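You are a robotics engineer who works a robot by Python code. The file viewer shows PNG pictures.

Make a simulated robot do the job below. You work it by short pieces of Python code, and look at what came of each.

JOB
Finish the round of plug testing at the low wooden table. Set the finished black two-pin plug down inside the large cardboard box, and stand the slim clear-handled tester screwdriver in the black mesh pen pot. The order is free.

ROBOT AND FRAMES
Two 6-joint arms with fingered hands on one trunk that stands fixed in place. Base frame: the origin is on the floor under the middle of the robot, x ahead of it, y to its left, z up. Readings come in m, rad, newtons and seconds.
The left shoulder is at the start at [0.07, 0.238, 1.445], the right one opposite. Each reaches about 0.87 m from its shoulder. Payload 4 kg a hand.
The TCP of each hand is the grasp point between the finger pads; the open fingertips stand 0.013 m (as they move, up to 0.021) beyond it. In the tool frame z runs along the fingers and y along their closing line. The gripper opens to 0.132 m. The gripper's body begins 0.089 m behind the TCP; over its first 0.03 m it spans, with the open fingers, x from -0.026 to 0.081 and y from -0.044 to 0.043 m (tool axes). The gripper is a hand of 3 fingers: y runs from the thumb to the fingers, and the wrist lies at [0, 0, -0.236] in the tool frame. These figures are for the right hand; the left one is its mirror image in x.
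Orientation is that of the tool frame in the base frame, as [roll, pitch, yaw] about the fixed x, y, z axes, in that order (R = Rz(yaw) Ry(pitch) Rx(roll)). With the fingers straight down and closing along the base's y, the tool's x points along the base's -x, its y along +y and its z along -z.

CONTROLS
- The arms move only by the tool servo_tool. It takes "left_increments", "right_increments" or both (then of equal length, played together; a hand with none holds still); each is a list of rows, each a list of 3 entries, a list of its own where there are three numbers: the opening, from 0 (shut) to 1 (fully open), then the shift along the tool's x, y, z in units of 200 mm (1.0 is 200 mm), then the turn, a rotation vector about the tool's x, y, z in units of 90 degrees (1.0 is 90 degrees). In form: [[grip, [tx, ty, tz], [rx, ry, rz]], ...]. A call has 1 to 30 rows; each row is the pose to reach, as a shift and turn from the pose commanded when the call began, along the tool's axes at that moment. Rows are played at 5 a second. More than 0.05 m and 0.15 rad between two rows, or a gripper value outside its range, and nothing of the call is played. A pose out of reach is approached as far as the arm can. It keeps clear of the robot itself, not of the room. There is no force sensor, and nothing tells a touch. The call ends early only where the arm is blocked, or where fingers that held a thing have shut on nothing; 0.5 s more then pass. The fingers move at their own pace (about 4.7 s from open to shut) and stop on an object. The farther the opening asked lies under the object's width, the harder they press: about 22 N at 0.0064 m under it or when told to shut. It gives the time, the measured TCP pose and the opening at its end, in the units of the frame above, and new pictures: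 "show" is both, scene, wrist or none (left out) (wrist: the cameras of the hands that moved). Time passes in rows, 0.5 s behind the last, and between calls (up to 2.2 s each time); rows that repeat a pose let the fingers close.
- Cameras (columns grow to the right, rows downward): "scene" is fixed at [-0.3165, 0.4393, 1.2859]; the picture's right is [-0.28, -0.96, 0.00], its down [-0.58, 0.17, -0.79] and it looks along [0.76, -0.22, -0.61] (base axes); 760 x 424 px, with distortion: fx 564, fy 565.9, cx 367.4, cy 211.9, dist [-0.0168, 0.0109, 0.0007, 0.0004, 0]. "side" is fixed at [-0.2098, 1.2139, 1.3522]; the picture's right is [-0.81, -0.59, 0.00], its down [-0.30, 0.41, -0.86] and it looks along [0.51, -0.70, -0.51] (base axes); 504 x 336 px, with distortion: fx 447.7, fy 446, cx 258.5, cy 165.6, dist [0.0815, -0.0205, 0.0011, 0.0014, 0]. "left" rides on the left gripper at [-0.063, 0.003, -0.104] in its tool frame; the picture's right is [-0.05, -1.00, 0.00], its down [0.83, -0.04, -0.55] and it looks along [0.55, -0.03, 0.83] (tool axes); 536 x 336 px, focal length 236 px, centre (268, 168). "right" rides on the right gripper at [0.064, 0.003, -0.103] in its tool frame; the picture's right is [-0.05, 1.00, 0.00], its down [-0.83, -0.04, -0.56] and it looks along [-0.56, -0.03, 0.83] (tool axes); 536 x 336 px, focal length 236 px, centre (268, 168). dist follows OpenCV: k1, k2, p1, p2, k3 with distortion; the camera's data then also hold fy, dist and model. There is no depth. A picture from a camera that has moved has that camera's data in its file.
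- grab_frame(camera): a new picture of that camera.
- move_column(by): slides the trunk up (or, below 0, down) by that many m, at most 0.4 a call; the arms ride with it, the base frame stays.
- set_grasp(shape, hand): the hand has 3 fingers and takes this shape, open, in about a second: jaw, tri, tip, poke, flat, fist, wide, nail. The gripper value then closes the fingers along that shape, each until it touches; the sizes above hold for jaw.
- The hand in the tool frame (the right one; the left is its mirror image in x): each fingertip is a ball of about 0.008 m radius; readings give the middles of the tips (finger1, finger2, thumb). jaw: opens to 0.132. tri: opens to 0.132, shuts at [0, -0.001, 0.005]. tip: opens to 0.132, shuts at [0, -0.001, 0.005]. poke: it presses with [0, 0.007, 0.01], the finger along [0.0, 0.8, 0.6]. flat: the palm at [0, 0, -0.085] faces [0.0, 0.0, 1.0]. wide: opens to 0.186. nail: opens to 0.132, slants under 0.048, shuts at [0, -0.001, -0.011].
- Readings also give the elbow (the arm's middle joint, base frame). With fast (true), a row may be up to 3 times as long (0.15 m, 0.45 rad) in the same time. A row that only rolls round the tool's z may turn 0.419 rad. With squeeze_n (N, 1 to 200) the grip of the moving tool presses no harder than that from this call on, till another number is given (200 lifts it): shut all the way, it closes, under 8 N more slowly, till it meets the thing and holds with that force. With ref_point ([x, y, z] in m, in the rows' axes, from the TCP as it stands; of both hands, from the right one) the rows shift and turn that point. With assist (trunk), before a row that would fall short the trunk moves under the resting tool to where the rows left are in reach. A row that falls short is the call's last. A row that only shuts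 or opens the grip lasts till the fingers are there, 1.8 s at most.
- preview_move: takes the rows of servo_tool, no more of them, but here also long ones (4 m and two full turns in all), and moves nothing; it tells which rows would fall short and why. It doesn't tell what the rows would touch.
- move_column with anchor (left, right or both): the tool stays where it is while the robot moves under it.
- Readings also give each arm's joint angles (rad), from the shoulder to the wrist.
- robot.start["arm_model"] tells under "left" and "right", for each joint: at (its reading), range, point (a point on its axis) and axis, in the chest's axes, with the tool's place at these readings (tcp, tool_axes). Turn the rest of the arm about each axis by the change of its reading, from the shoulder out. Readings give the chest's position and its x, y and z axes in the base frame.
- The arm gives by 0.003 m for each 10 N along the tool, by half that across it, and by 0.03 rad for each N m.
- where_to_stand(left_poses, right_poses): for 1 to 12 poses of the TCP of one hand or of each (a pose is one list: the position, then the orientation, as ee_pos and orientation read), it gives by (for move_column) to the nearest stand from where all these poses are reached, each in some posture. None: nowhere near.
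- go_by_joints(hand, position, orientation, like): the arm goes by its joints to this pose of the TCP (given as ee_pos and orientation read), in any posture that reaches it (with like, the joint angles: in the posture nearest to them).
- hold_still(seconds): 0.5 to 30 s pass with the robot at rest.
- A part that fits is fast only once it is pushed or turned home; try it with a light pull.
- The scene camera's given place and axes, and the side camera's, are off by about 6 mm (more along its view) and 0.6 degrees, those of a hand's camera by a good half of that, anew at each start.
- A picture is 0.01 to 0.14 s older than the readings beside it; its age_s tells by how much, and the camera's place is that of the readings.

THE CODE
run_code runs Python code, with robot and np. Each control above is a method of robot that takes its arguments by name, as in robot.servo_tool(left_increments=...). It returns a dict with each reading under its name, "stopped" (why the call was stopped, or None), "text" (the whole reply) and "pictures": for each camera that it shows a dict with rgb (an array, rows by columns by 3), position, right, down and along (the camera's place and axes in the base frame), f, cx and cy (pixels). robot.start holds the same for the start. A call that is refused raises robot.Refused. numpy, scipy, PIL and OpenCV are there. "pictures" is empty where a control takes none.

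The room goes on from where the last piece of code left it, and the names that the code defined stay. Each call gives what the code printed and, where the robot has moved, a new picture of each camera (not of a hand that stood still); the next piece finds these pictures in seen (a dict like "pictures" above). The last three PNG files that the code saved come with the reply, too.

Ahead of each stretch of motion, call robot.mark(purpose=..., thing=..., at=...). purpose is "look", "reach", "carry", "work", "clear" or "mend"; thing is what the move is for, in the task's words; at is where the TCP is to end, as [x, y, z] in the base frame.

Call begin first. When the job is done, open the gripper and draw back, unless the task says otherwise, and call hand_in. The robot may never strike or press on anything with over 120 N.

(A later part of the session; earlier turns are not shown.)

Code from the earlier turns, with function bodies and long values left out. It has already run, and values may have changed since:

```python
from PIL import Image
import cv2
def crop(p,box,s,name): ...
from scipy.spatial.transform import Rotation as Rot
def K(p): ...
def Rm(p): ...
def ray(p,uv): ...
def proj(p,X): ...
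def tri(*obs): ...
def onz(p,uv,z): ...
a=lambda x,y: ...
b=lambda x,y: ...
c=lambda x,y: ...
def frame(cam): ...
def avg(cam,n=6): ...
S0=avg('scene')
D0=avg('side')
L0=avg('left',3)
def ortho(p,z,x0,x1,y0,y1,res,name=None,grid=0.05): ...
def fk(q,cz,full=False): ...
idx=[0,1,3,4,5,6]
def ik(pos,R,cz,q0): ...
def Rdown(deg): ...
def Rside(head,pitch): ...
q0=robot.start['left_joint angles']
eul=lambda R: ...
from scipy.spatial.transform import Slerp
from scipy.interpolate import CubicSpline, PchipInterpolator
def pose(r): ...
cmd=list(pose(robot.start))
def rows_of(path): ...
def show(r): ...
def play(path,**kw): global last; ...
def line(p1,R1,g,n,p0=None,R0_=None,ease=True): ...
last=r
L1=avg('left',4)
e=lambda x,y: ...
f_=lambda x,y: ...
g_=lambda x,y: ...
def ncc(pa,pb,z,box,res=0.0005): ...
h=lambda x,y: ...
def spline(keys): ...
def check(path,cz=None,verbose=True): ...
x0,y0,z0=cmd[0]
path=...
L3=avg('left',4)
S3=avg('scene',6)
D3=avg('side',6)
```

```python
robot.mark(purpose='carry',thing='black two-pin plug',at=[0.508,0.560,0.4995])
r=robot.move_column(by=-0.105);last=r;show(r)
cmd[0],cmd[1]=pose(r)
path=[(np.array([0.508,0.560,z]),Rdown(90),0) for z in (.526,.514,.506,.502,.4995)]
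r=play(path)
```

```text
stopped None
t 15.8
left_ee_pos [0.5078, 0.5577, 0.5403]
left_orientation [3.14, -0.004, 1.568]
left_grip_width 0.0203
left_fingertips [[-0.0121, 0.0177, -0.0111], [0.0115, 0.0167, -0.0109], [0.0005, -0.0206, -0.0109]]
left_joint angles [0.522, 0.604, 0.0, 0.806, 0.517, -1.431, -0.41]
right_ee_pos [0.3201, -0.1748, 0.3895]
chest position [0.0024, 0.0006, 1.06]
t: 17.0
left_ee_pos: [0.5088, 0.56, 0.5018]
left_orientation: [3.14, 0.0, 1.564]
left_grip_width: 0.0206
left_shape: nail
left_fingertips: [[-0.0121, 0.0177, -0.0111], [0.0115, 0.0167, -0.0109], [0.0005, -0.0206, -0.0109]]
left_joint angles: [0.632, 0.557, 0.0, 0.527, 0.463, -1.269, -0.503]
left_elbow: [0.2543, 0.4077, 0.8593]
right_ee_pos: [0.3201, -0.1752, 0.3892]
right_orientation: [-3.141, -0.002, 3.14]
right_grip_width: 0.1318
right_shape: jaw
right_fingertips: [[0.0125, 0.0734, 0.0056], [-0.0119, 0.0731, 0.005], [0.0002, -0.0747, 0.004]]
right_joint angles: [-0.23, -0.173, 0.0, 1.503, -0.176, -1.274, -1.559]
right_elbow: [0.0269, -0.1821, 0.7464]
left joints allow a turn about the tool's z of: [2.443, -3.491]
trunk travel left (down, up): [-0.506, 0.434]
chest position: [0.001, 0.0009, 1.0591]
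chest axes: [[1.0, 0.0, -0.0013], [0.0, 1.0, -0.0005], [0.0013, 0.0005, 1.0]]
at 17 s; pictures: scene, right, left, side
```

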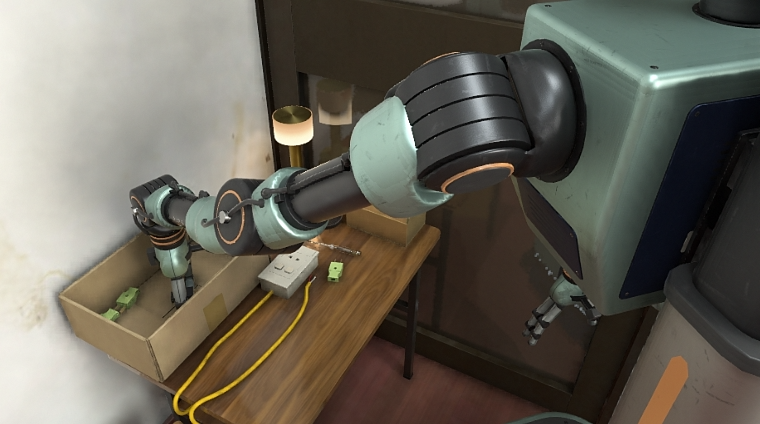

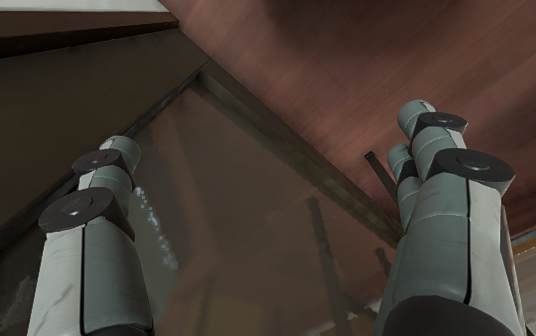

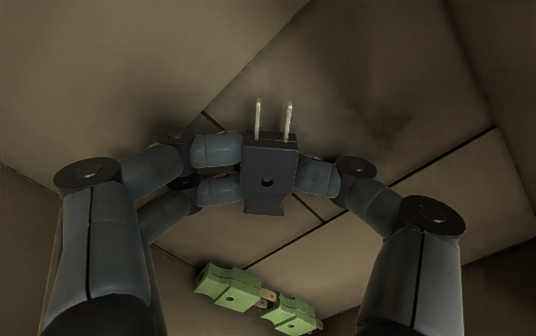

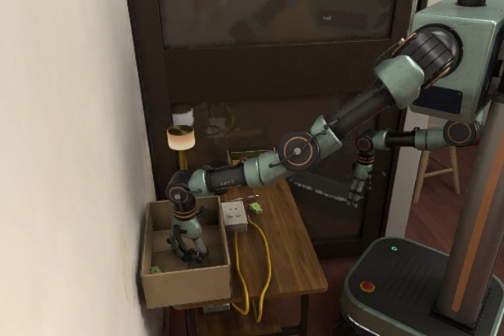

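```python
L4=avg('left',3)
print(tri((L3,(237,63)),(L4,(203,111))),tri((L3,(298,131)),(L4,(326,222))),tri((L3,(377,71)),(L4,(496,126))))
k_=lambda x,y:(285+x/10-.5,160+y/10-.5)
for n,uv,z in [('tip',(185,795),.5),('collar',(467,865),.504),('cap',(757,937),.504),('gpin1',(505,990),.507),('gpin2',(565,992),.507),('gc1',(462,1020),.513),('gc2',(582,1030),.513),('sockc',(340,920),.53),('sockc2',(75,822),.53),('boxb',(625,660),.497)]:
    print(n,onz(S3,k_(*uv),z))
print('flap1',tri((S0,a(612,177)),(D0,b(511,251))),'flap2',tri((S0,a(902,273)),(D0,b(717,238))))
print('sideflap',tri((S0,a(560,186)),(D0,b(492,262))),tri((S0,a(668,85)),(D0,b(488,200))))
print('pot top',tri((S3,k_(375,240)),(D0,b(429,281))),'pot bottom',tri((S3,k_(398,565)),(D0,b(433,389))))
print([onz(S3,k_(*uv),.594) for uv in [(192,250),(558,235),(375,132),(375,348)]])
```

```text
(array([0.5394, 0.5375, 0.497 ]), [0.0006318353794906366, 0.0006318353794908411]) (array([0.47  , 0.6053, 0.5008]), [0.0009749572493283912, 0.0009749572493281482]) (array([0.4007, 0.5371, 0.5012]), [0.0007226627141424258, 0.0007226627141424646])
tip [0.6129 0.3102 0.5   ]
collar [0.5689 0.2582 0.504 ]
cap [0.5298 0.2056 0.504 ]
gpin1 [0.5255 0.2605 0.507 ]
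gpin2 [0.5214 0.2488 0.507 ]
gc1 [0.5127 0.2723 0.513 ]
gc2 [0.503  0.2498 0.513 ]
sockc [0.5303 0.2927 0.53  ]
sockc2 [0.5754 0.3385 0.53  ]
boxb [0.6343 0.2066 0.497 ]
flap1 (array([0.6471, 0.1901, 0.5946]), [0.0002368680203851413, 0.0002368680203853513]) flap2 (array([0.5409, 0.0965, 0.5984]), [0.0012399167173594025, 0.0012399167173595676])
sideflap (array([0.644 , 0.2139, 0.5974]), [0.00033499280434406086, 0.00033499280434411745]) (array([0.7006, 0.1497, 0.6002]), [0.0006383388678755772, 0.0006383388678757336])
pot top (array([0.6694, 0.2508, 0.5935]), [0.001750227060362086, 0.0017502270603620958]) pot bottom (array([0.6723, 0.2493, 0.5038]), [0.0007881424895095284, 0.0007881424895094818])
[array([0.6791, 0.2889, 0.594 ]), array([0.6623, 0.212 , 0.594 ]), array([0.7126, 0.241 , 0.594 ]), array([0.6328, 0.2591, 0.594 ])]
at 17 s; pictures: none, as the robot has not moved
```

```python
p,R=pose(last)
def toolcam(L_,r_):
    p,R=pose(r_);d=dict(L_);d['position']=R.T@(L_['position']-p)
    for k in ('right','down','along'): d[k]=R.T@L_[k]
    return d
TC=toolcam(L4,last)
def onx(cam,uv,x):
    o,v=ray(cam,uv);return o+v*(x-o[0])/v[0]
for x in (-0.021,-0.023): print('finger dip',onx(TC,(175,134),x),'pip',onx(TC,(86,172),x-.001),'pip out',onx(TC,(53,180),x-.001),'dip edges',onx(TC,(155,136),x),onx(TC,(195,133),x))
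for x in (-0.009,-0.011): print('thumb dip',onx(TC,(356,166),x),'pip',onx(TC,(432,215),x-.002),'pip out',onx(TC,(466,228),x-.002),'dip edges',onx(TC,(336,162),x),onx(TC,(376,171),x))
print('open: finger',onx(TC,(98,131),-.022),onx(TC,(72,174),-.023),'thumb',onx(TC,(420,168),-.01),onx(TC,(433,216),-.012))
print('35mm: finger',onx(TC,(155,135.5),-.022),onx(TC,(63,177),-.023),'thumb',onx(TC,(370,167),-.01),onx(TC,(443,219),-.012))
crop(L3,(0,80,536,336),3,'a.png');crop(D3,(150,150,220,230),12,'b.png')
```

```text
finger dip [-0.021   0.0374 -0.0176] pip [-0.022   0.0535 -0.047 ] pip out [-0.022   0.0597 -0.0514] dip edges [-0.021   0.0443 -0.0201] [-0.021   0.0299 -0.0158]
finger dip [-0.023   0.0358 -0.0216] pip [-0.024   0.0511 -0.0497] pip out [-0.024   0.057  -0.0539] dip edges [-0.023   0.0424 -0.024 ] [-0.023   0.0286 -0.0199]
thumb dip [-0.009  -0.0396 -0.0164] pip [-0.011  -0.0546 -0.0477] pip out [-0.011  -0.0624 -0.0529] dip edges [-0.009  -0.0313 -0.0138] [-0.009  -0.0473 -0.0197]
thumb dip [-0.011  -0.0381 -0.0196] pip [-0.013  -0.0525 -0.0498] pip out [-0.013  -0.0599 -0.0549] dip edges [-0.011  -0.0301 -0.0171] [-0.011  -0.0455 -0.0228]
open: finger [-0.022   0.0658 -0.0202] [-0.023   0.0554 -0.0496] thumb [-0.01   -0.0677 -0.0173] [-0.012  -0.0536 -0.0492]
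35mm: finger [-0.022   0.0435 -0.0217] [-0.023   0.0568 -0.0511] thumb [-0.01   -0.0449 -0.0183] [-0.012  -0.0561 -0.0504]
at 17 s; pictures: a.png, b.png
```

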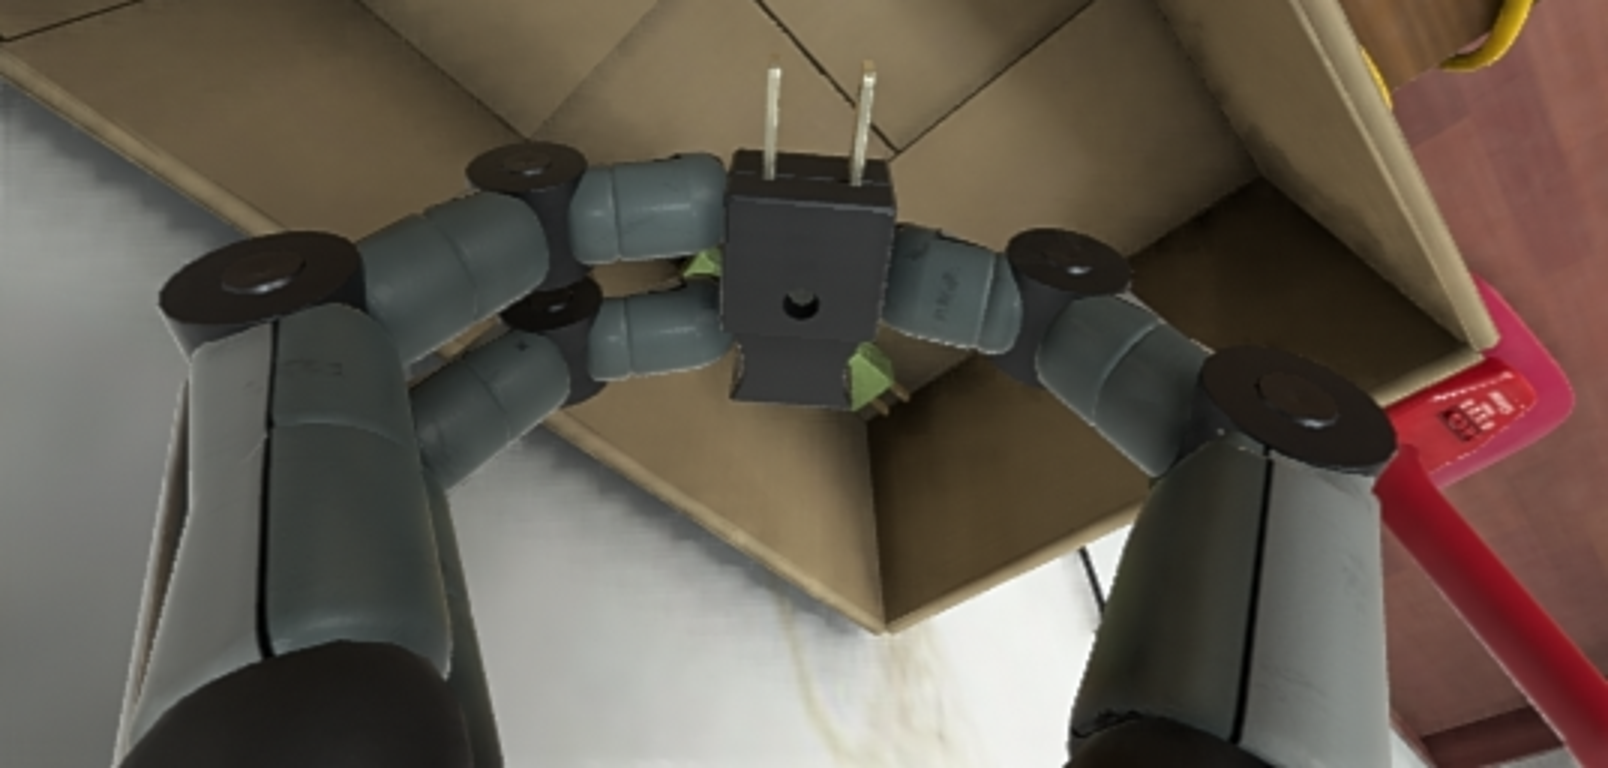

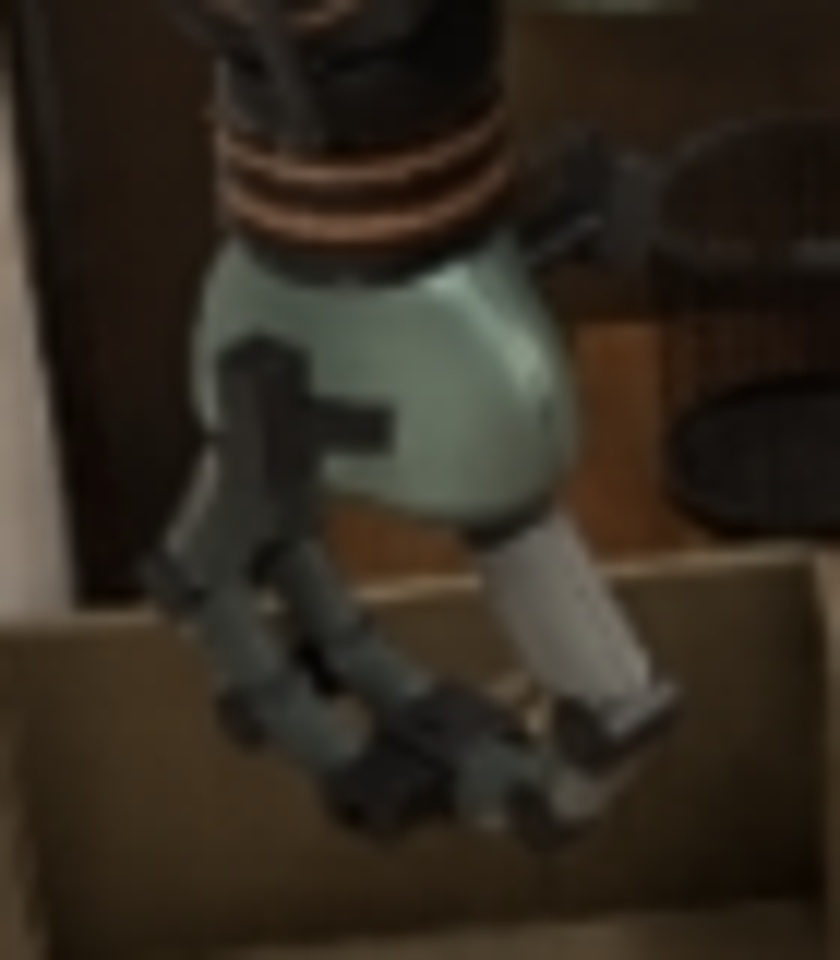

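```python
robot.mark(purpose='clear',thing='black two-pin plug',at=[0.508,0.56,0.4995])
G=0.036/0.132;G2=0.024/0.132
r=robot.servo_tool(left_increments=rows_of([(cmd[0],cmd[1],G)]));last=r;show(r)
path=spline([(1,[.508,.56,.51],Rdown(90),G),(3,[.508,.56,.565],Rdown(90),G),(5,[.509,.548,.622],Rdown(89),G2),(7,[.514,.49,.634],Rdown(83),G2),
 (12,[.535,.29,.632],Rdown(62),G2),(14,[.541,.233,.616],Rdown(56),G2),(16,[.542,.223,.572],Rdown(56),G2),(17,[.542,.223,.558],Rdown(56),G2)])
check(path)
pv=robot.preview_move(left_increments=rows_of(path));print(pv['text'])
```

```text
stopped None
t 18.5
left_ee_pos [0.5084, 0.5592, 0.5023]
left_orientation [3.14, -0.002, 1.564]
left_grip_width 0.0415
left_fingertips [[-0.0117, 0.0288, -0.0106], [0.0124, 0.0301, -0.0112], [0.0007, -0.0294, -0.0122]]
left_joint angles [0.634, 0.557, 0.0, 0.527, 0.461, -1.271, -0.503]
right_ee_pos [0.3202, -0.1751, 0.389]
chest position [0.0011, 0.0008, 1.059]
[0.508 0.56  0.51 ] [ 0.62  0.56  0.56  0.47 -1.3  -0.49] 0.0 step 0.011 0.0
[0.508 0.56  0.534] [ 0.56  0.59  0.73  0.5  -1.4  -0.44] 0.0 step 0.024 0.0
[0.508 0.56  0.565] [ 0.52  0.63  0.87  0.54 -1.5  -0.39] 0.0 step 0.031 0.0
[0.508 0.556 0.598] [ 0.49  0.66  1.    0.57 -1.6  -0.35] 0.0 step 0.033 0.009
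[0.509 0.548 0.622] [ 0.48  0.68  1.1   0.6  -1.67 -0.31] 0.0 step 0.025 0.009
[0.511 0.525 0.63 ] [ 0.45  0.66  1.19  0.59 -1.72 -0.3 ] 0.0 step 0.025 0.052
[0.514 0.49  0.634] [ 0.43  0.61  1.29  0.56 -1.77 -0.29] 0.0 step 0.035 0.052
[0.518 0.453 0.634] [ 0.42  0.54  1.36  0.51 -1.81 -0.31] 0.0 step 0.037 0.073
[0.522 0.412 0.634] [ 0.41  0.45  1.43  0.43 -1.85 -0.33] 0.0 step 0.042 0.073
[0.527 0.368 0.633] [ 0.42  0.35  1.47  0.33 -1.89 -0.38] 0.0 step 0.044 0.073
[0.531 0.326 0.633] [ 0.42  0.24  1.5   0.23 -1.92 -0.43] 0.0 step 0.042 0.073
[0.535 0.29  0.632] [ 0.43  0.14  1.5   0.14 -1.93 -0.5 ] 0.0 step 0.037 0.073
[0.539 0.256 0.627] [ 0.44  0.04  1.49  0.04 -1.92 -0.54] 0.0 step 0.035 0.052
[0.541 0.233 0.616] [ 0.44 -0.01  1.45 -0.01 -1.89 -0.59] 0.0 step 0.025 0.052
[0.542 0.226 0.595] [ 0.42 -0.03  1.4  -0.03 -1.83 -0.59] 0.0 step 0.022 0.0
[0.542 0.223 0.572] [ 0.42 -0.04  1.34 -0.03 -1.76 -0.58] 0.0 step 0.023 0.0
[0.542 0.223 0.558] [ 0.41 -0.04  1.3  -0.03 -1.72 -0.58] 0.0 step 0.014 0.0
every row is in reach
left fingertips at the last pose, as now bent (base frame): [[0.558, 0.196, 0.569], [0.572, 0.216, 0.569], [0.516, 0.239, 0.57]]
at 18 s; pictures: scene, left, side
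```

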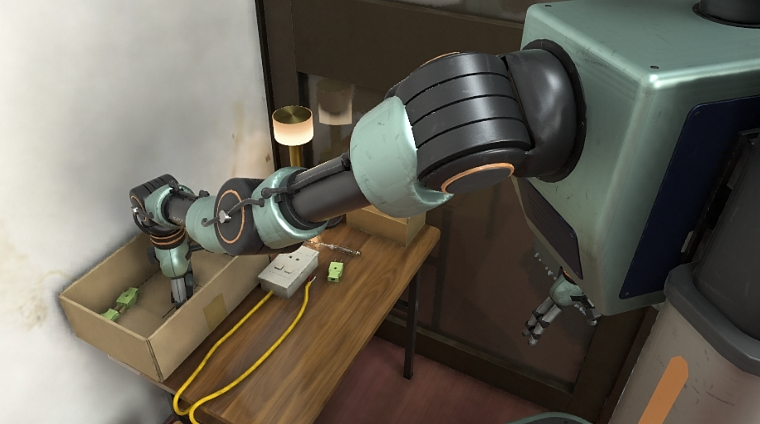

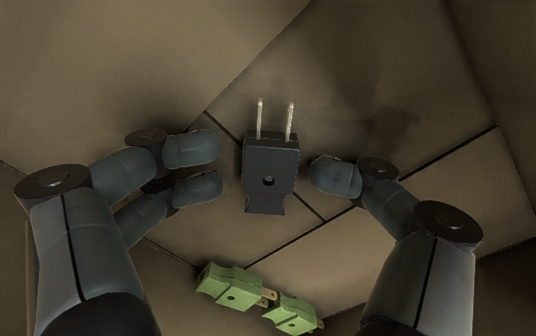

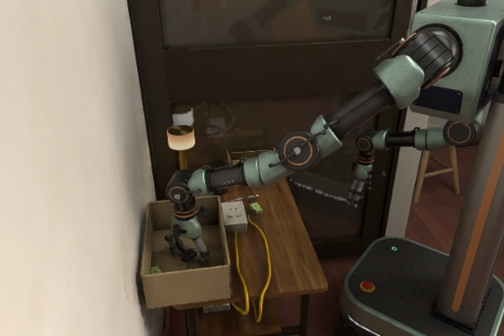

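```python
robot.mark(purpose='reach',thing='tester screwdriver',at=[0.542,0.223,0.495])
r=play(path)
L5=avg('left',4);r5=r
crop(L5,(0,0,536,336),3,'a.png')
ortho(L5,0.504,0.48,0.63,0.18,0.33,0.00015,'b.png',grid=0.01)
```

```text
t: 19.4
left_ee_pos: [0.5066, 0.5589, 0.5542]
left_orientation: [-3.141, -0.004, 1.567]
left_grip_width: 0.0346
left_shape: nail
left_fingertips: [[-0.0119, 0.0261, -0.0106], [0.0122, 0.0259, -0.0107], [0.0003, -0.0258, -0.0119]]
left_joint angles: [0.51, 0.623, 0.0, 0.859, 0.534, -1.473, -0.396]
left_elbow: [0.2234, 0.4222, 0.848]
right_ee_pos: [0.3201, -0.1749, 0.3891]
right_orientation: [-3.141, -0.002, 3.14]
right_grip_width: 0.1318
right_shape: jaw
right_fingertips: [[0.0125, 0.0734, 0.0056], [-0.0119, 0.0731, 0.005], [0.0002, -0.0747, 0.004]]
right_joint angles: [-0.23, -0.173, 0.0, 1.504, -0.176, -1.276, -1.559]
right_elbow: [0.0269, -0.1821, 0.7464]
left joints allow a turn about the tool's z of: [2.618, -3.316]
trunk travel left (down, up): [-0.505, 0.435]
chest position: [0.0018, -0.0001, 1.0584]
chest axes: [[1.0, 0.0, -0.0015], [0.0, 1.0, -0.0011], [0.0015, 0.0011, 1.0]]
stopped in row 3 (left hand): the held thing left the tool; the commanded pose is now the measured one
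at 19 s; pictures: scene, left, side, a.png, b.png
```

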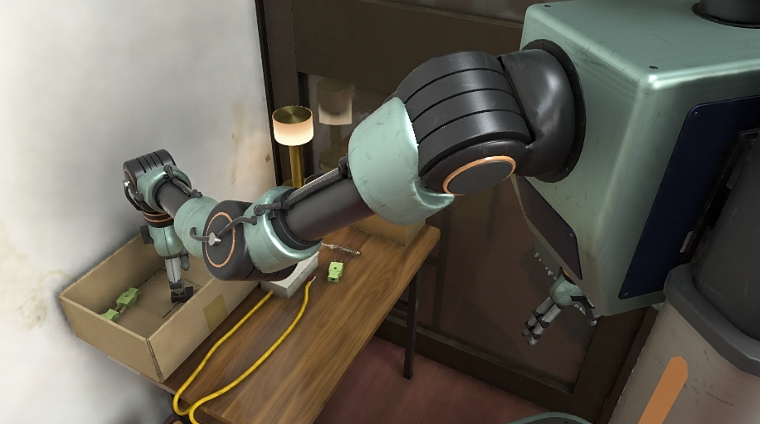

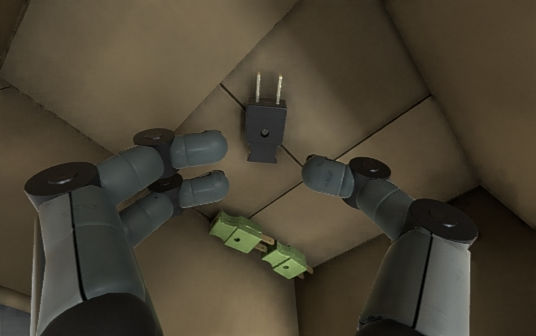

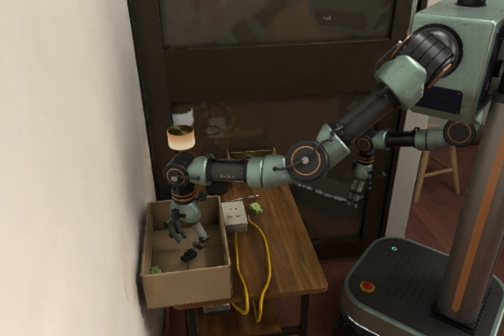

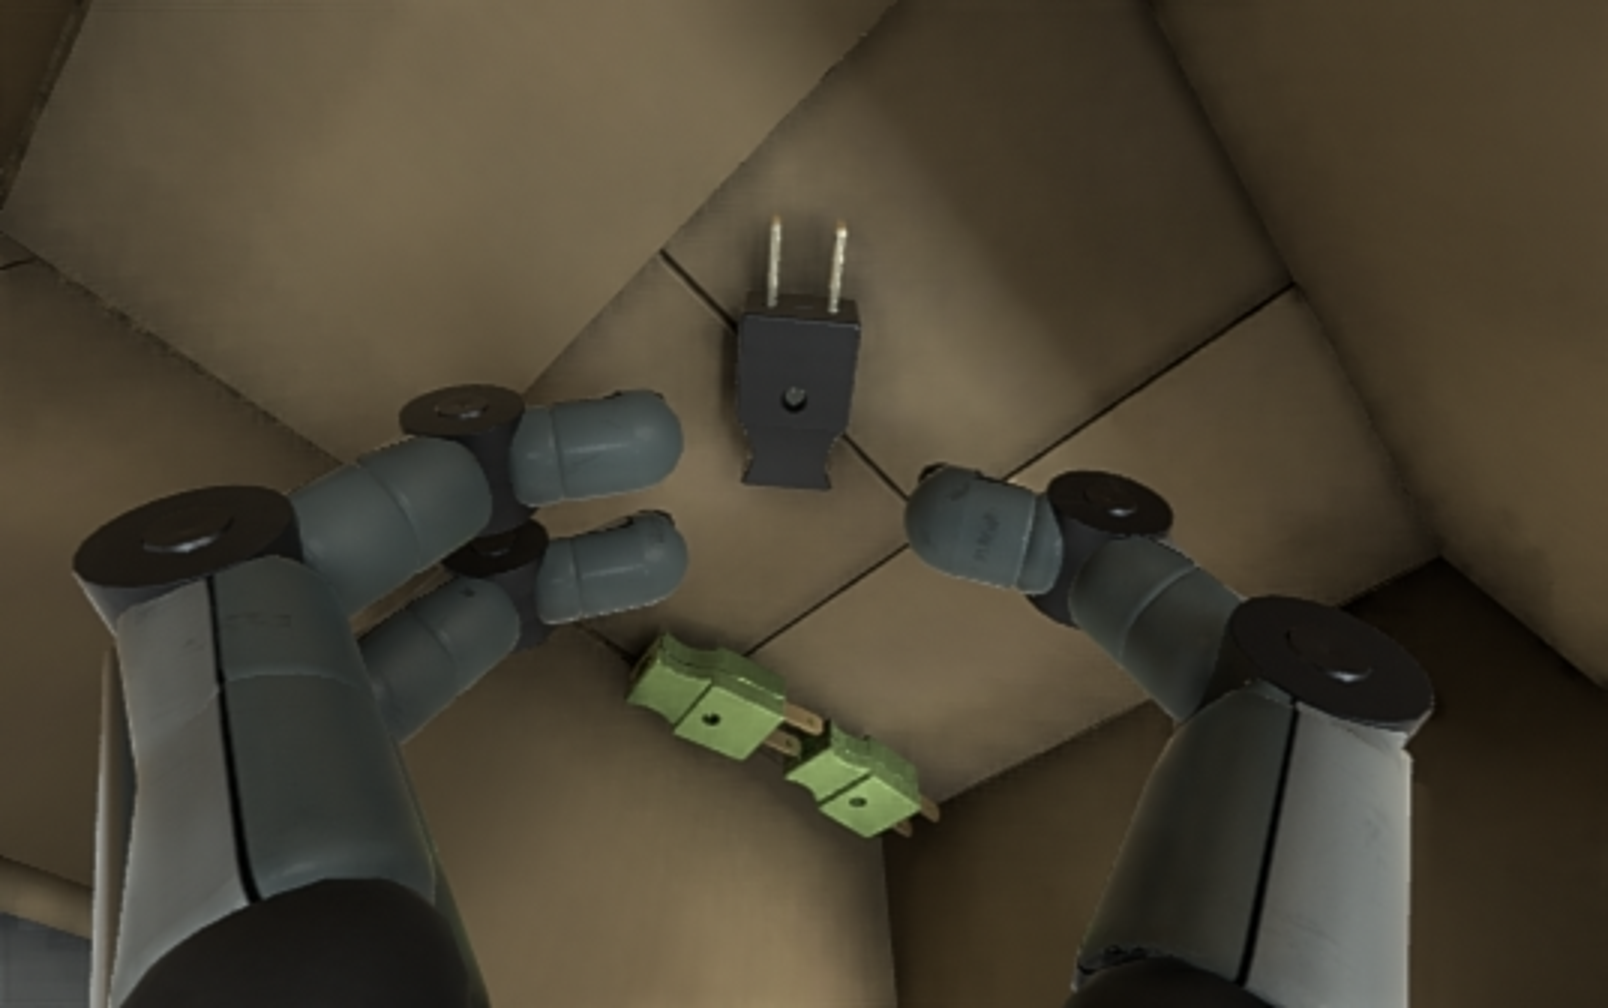

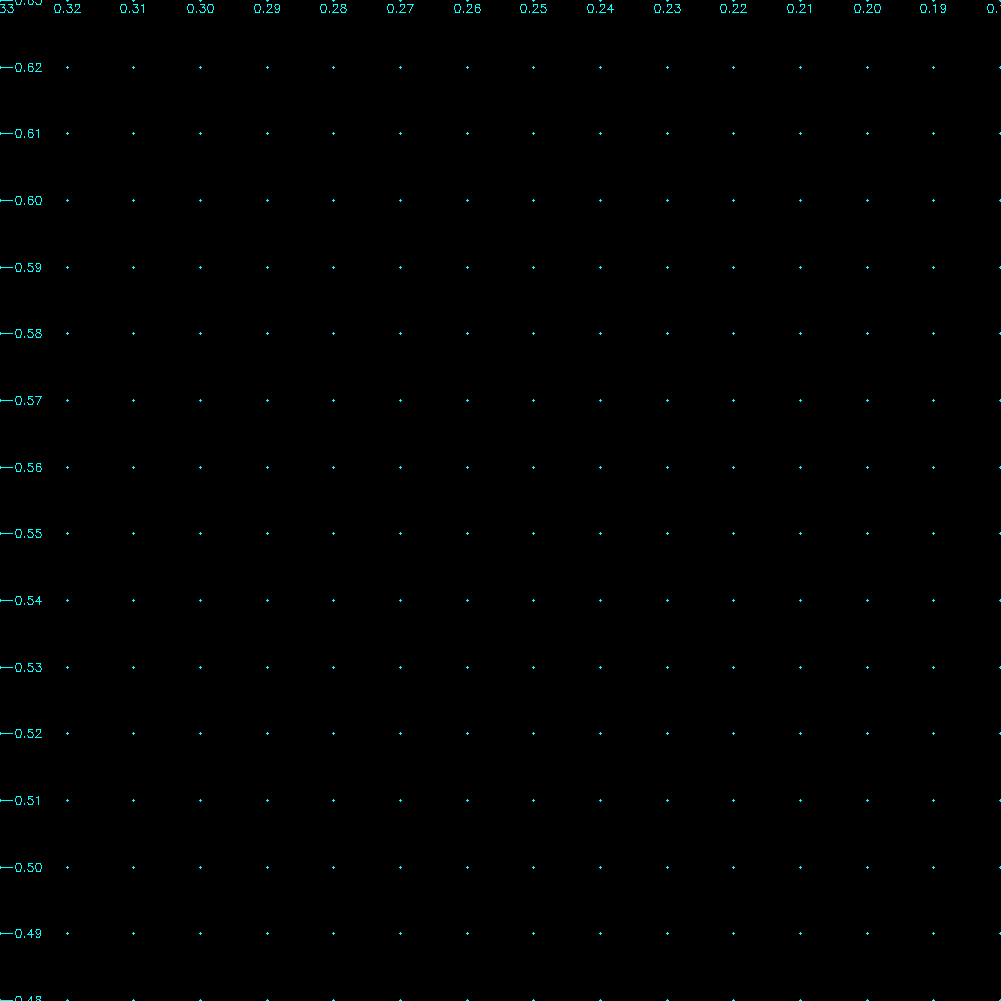

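```python
def play(path,**kw):
    global last
    r=robot.servo_tool(left_increments=rows_of(path),**kw);last=r
    if r['stopped']: cmd[0],cmd[1]=pose(r)
    else: cmd[0],cmd[1]=np.array(path[-1][0],float),path[-1][1]
    show(r);return r
cmd[0],cmd[1]=pose(last)
path=[(np.array([.5075,.559,.572]),Rdown(90),G2)]+path[3:]
robot.mark(purpose='reach',thing='tester screwdriver',at=[0.542,0.223,0.495])
r=play(path)
L5=avg('left',4);r5=r
crop(L5,(0,0,536,336),3,'a.png')
ortho(L5,0.504,0.48,0.63,0.18,0.33,0.00015,'b.png',grid=0.01)
```

```text
stopped None
t 22.9
left_ee_pos [0.5431, 0.2212, 0.5586]
left_orientation [-3.141, 0.003, 0.98]
left_grip_width 0.0244
left_fingertips [[-0.0119, 0.0196, -0.0109], [0.012, 0.0217, -0.0105], [0.0001, -0.0224, -0.0115]]
left_joint angles [0.41, -0.035, 0.0, 1.314, -0.03, -1.724, -0.581]
right_ee_pos [0.3216, -0.1738, 0.3875]
chest position [0.0025, 0.0002, 1.0596]
at 23 s; pictures: scene, left, side, a.png, b.png
```

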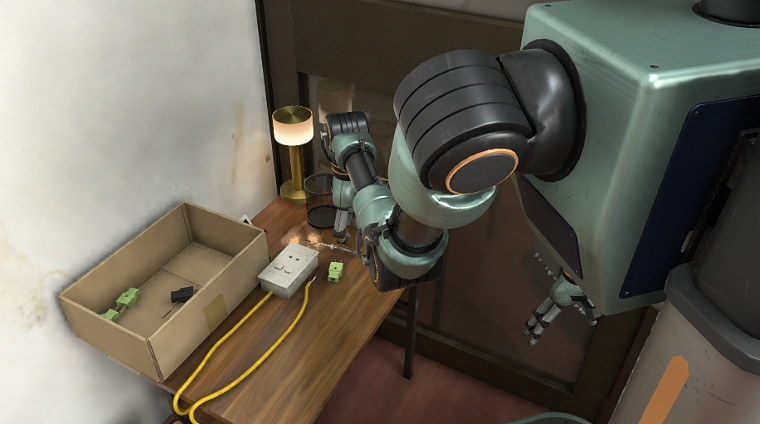

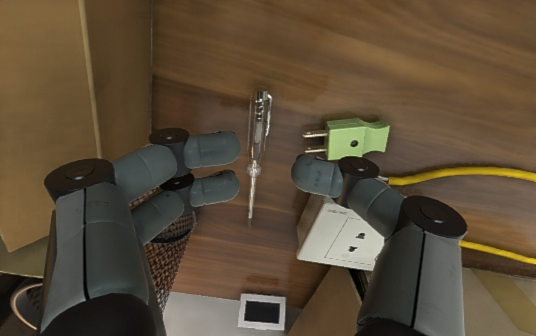

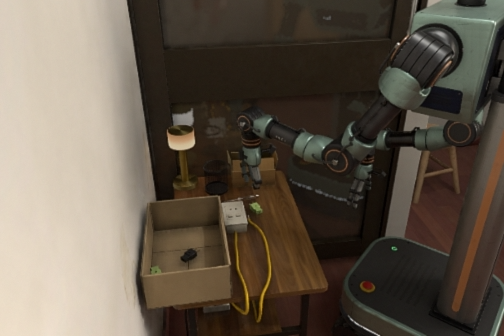

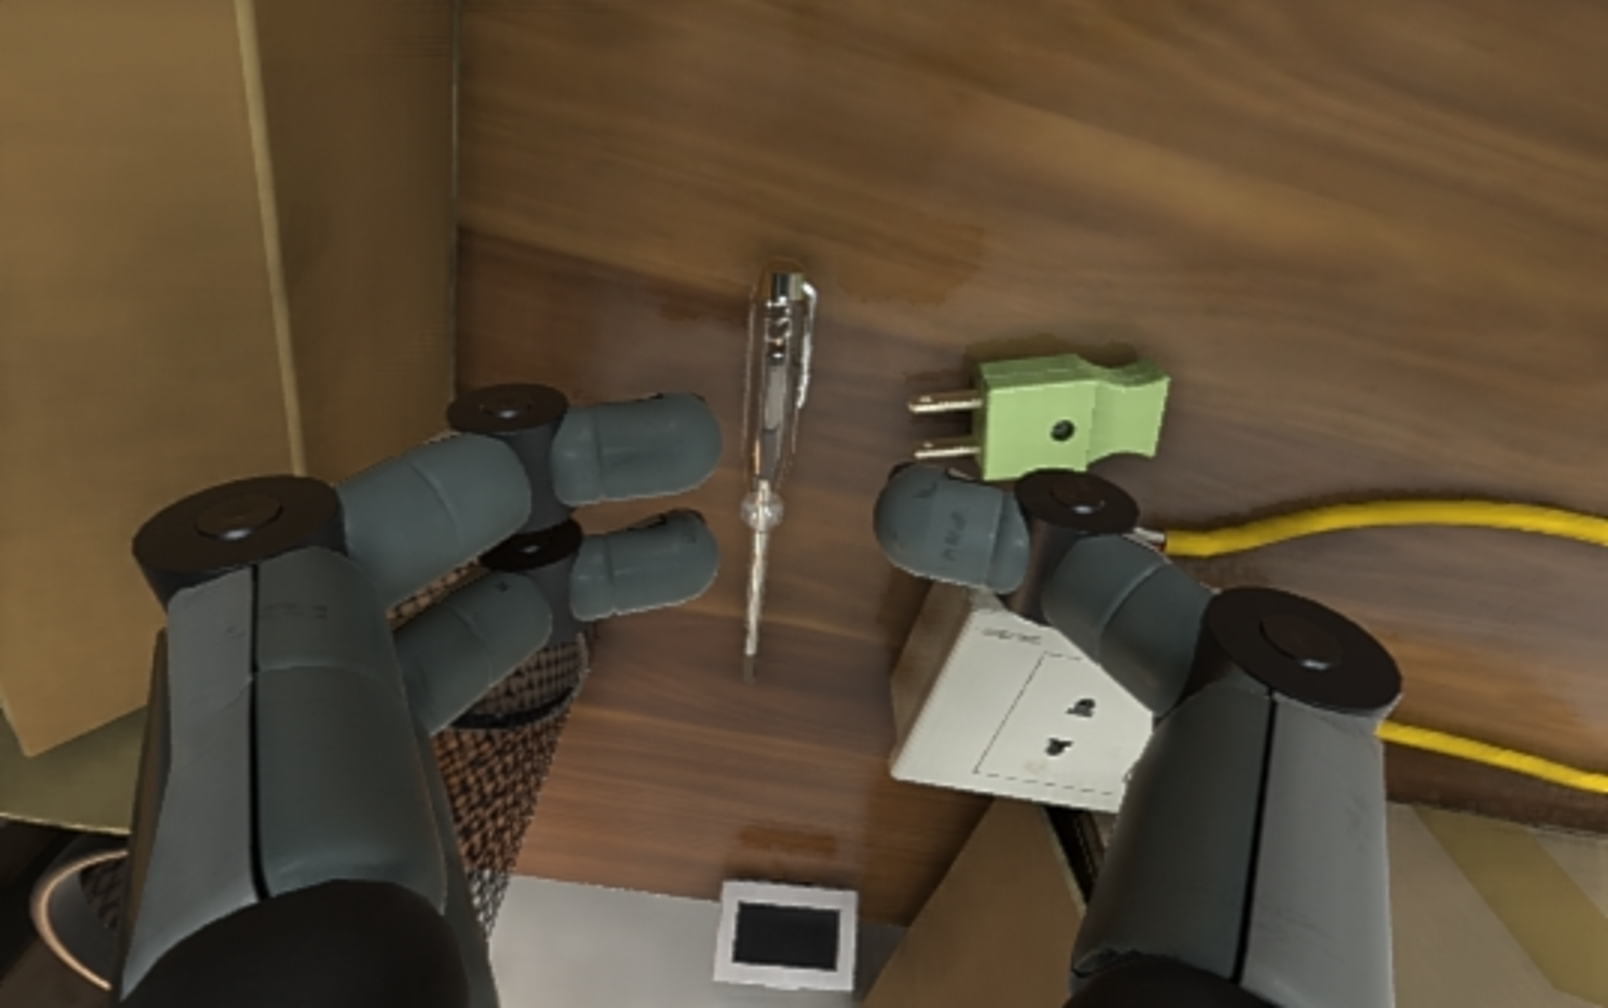

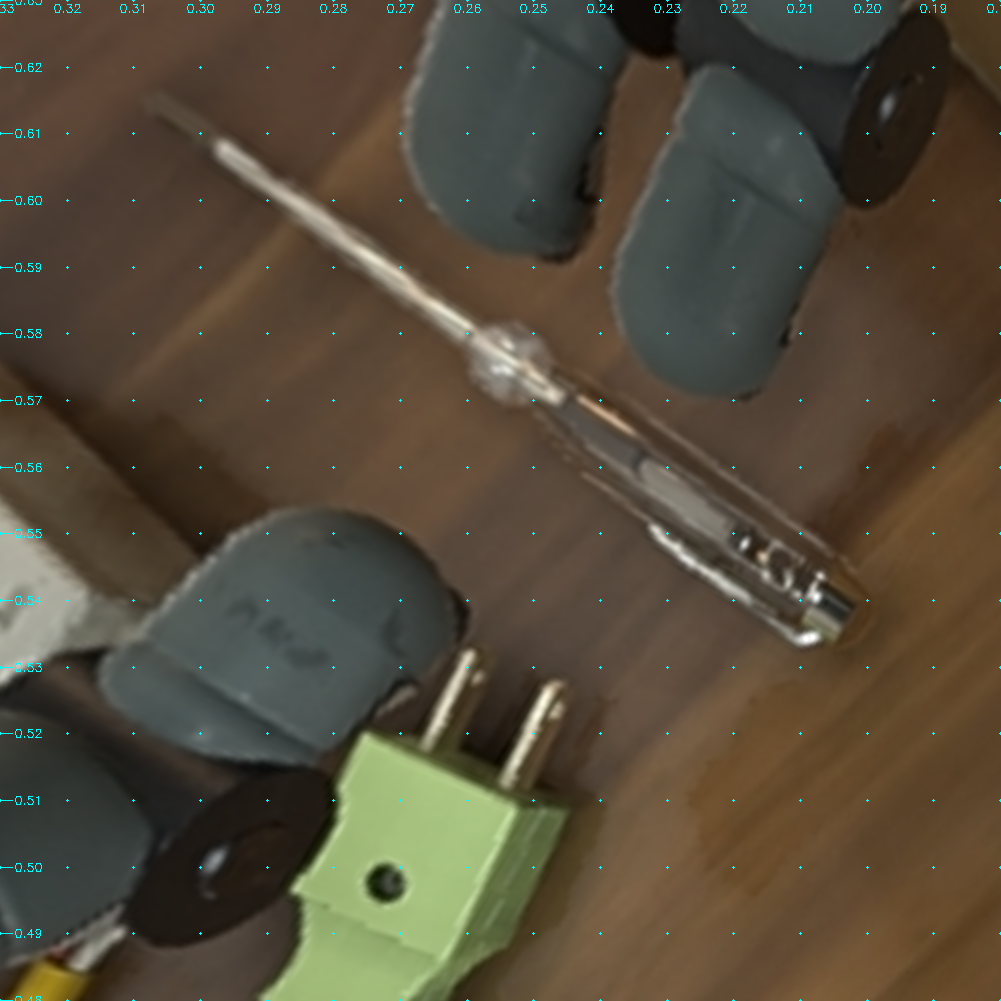

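```python
p,R=pose(r5)
crop(L5,(230,75,400,235),7,'a.png')
T=lambda uv,z:(R.T@(onz(L5,g_(*uv),z)-p))[:2].round(4)
for zt in (0.494,0.497):
    print(zt,'cap',T((786,270),zt+.007),'collar',T((761,510),zt+.006),'tip',T((749,680),zt+.005),'hL',T((748,360),zt+.007),'hR',T((803,360),zt+.007),'clip',T((812,340),zt+.007))
    print('  pin',T((908,403),zt+.01),T((980,400),zt+.01),'corner',T((985,388),zt+.015),'cornerb',T((978,362),zt),'box',T((455,200),zt),T((454,390),zt),'boxtop',T((300,470),zt+.065),T((268,200),zt+.065))
print(tri((L5,g_(1062,430)),(S0,a(527,591)),(D0,b(628,480))))
print(tri((L5,g_(761,510)),(S3,k_(467,865))))
print(tri((L5,g_(893,775)),(S3,k_(75,822))))
print(tri((L5,g_(1058,747)),(S0,a(304,535)),(D0,b(504,496))))
S5=avg('scene',5);D5=avg('side',5)
def over(cam,box,s,pts,name,rad=None):
    im=np.array(Image.fromarray(cam['rgb']).crop(box).resize(((box[2]-box[0])*s,(box[3]-box[1])*s),Image.BICUBIC))
    for X in pts:
        u=(proj(cam,X)[0]+.5-box[:2])*s;rr=2 if rad is None else int(s*rad*cam['f']/((X-cam['position'])@cam['along']))
        cv2.circle(im,tuple(u.round().astype(int)),rr,(255,0,0),1)
    Image.fromarray(im).save(name)
tips=[p+R@t for t in r5['left_fingertips']]
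over(S5,(295,195,375,290),10,tips,'b.png',.008);over(D5,(225,155,285,225),14,tips,'c.png',.008)
```

```text
0.494 cap [-0.0183  0.005 ] collar [0.0477 0.0095] tip [0.1167 0.0123] hL [0.0035 0.0134] hR [0.0029 0.0001] clip [-0.0023 -0.0018]
  pin [ 0.0115 -0.0262] [ 0.0097 -0.0437] corner [ 0.0043 -0.0429] cornerb [ 0.0039 -0.0442] box [-0.0279  0.0792] [0.0185 0.0896] boxtop [0.0036 0.0857] [-0.0399  0.0754]
0.497 cap [-0.0191  0.0049] collar [0.0457 0.0094] tip [0.1134 0.0121] hL [0.0023 0.0132] hR [0.0016 0.0001] clip [-0.0034 -0.0017]
  pin [ 0.0101 -0.0257] [ 0.0084 -0.0429] corner [ 0.003 -0.042] cornerb [ 0.0027 -0.0434] box [-0.0285  0.0778] [0.0171 0.088 ] boxtop [0.0017 0.0833] [-0.0406  0.0733]
(array([0.4956, 0.2668, 0.5101]), [0.002700123765041627, 0.001054666945026073, 0.0033045351014215052])
(array([0.5783, 0.2567, 0.4965]), [0.0007024245557839686, 0.0007024245557841269])
(array([0.5811, 0.3389, 0.5287]), [0.0028285674450313977, 0.002828567445031442])
(array([0.5316, 0.3489, 0.5312]), [0.004345654120899709, 0.0014848101183887012, 0.0039958170840199])
at 23 s; pictures: a.png, b.png, c.png
```

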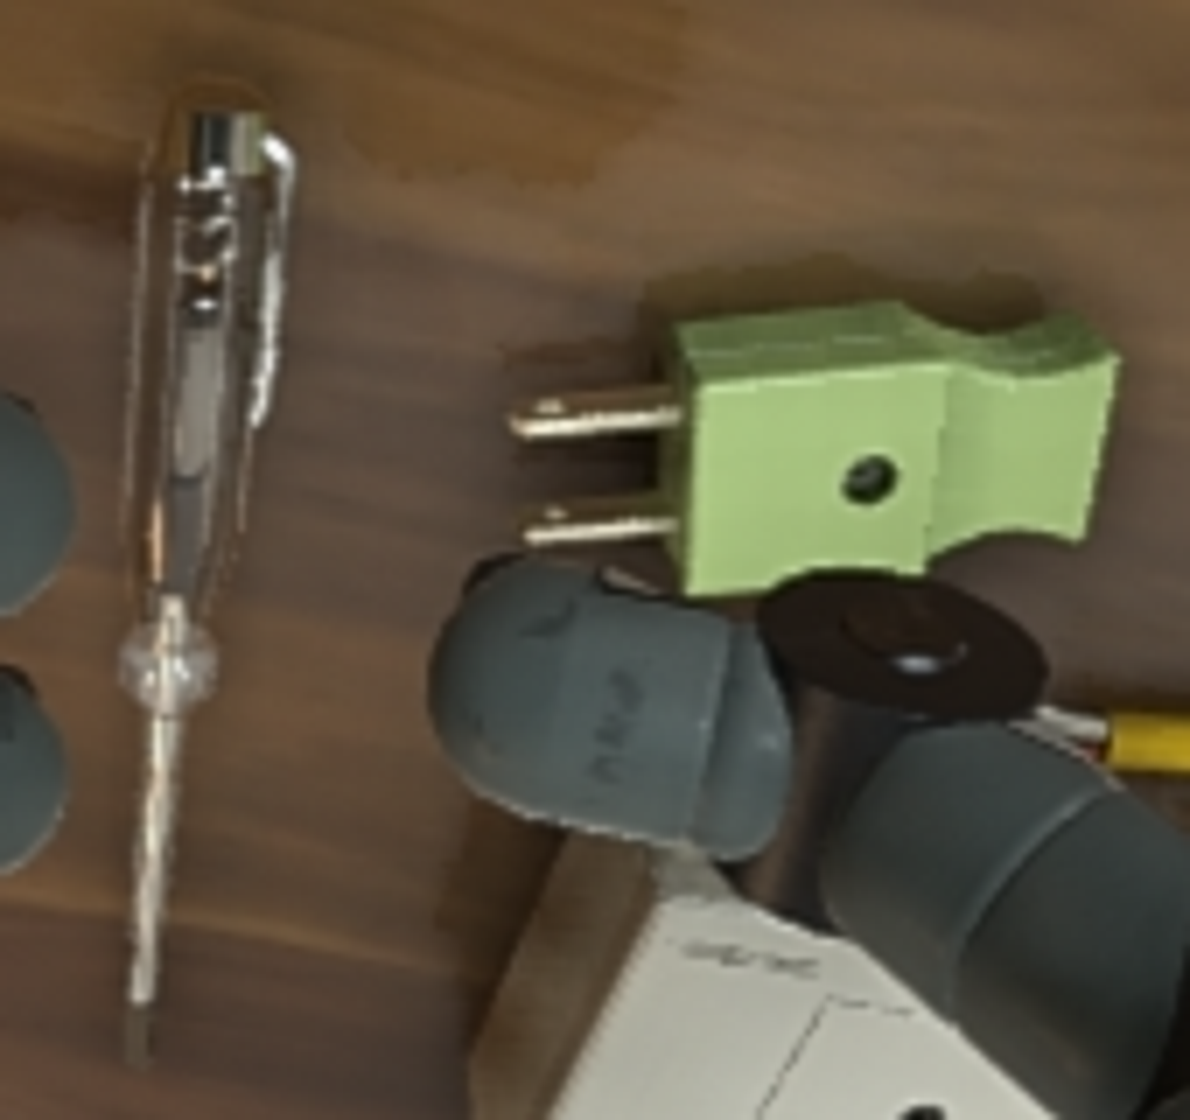

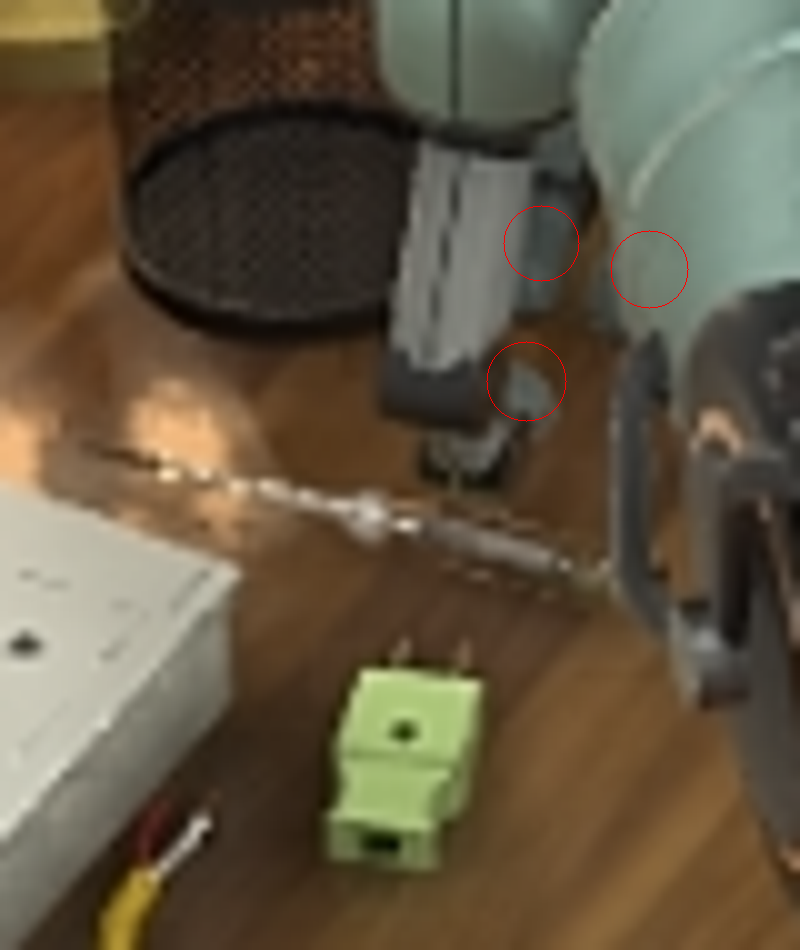

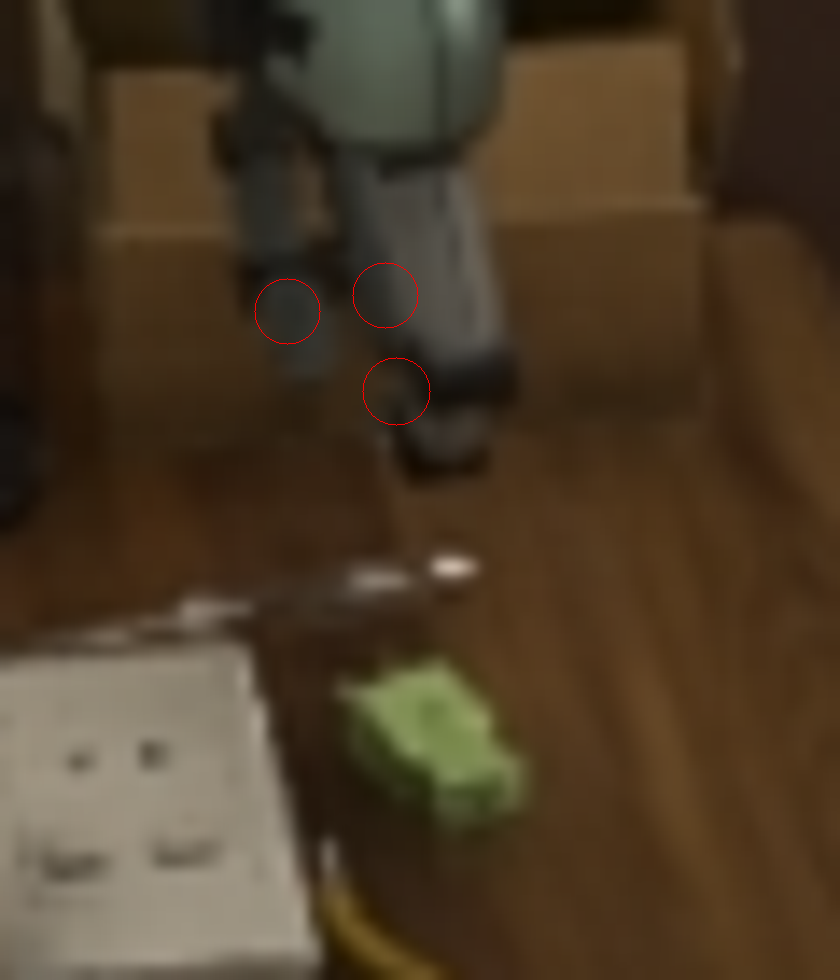

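```python
base=cmd[0]+0.25*(p-cmd[0])
tgt=base+R@np.array([0.0005,0.0062,0]);print(tgt)
G3=0.021/0.132
c0=cmd[0].copy()
robot.mark(purpose='reach',thing='tester screwdriver',at=[float(tgt[0]),float(tgt[1]),0.495])
path=[(np.r_[c0[:2]+(tgt[:2]-c0[:2])*s,z],Rdown(56+2*s),G3) for s,z in [(.4,.548),(.85,.533),(1,.52),(1,.511),(1,.504),(1,.4995)]]
r=play(path);r6=r
L6=avg('left',4)
crop(L6,(130,70,470,290),4,'a.png');crop(L6,(225,110,385,270),7,'b.png')
```

```text
[0.5477 0.2195 0.5581]
stopped None
t 24.5
left_ee_pos [0.5477, 0.221, 0.5008]
left_orientation [-3.138, 0.006, 1.012]
left_grip_width 0.0204
left_fingertips [[-0.0118, 0.0176, -0.0109], [0.0116, 0.0177, -0.0112], [-0.0004, -0.0198, -0.0123]]
left_joint angles [0.443, -0.035, 0.0, 1.077, -0.03, -1.524, -0.543]
right_ee_pos [0.3216, -0.1738, 0.3874]
chest position [0.0024, 0.0002, 1.0596]
at 24 s; pictures: scene, left, side, a.png, b.png
```

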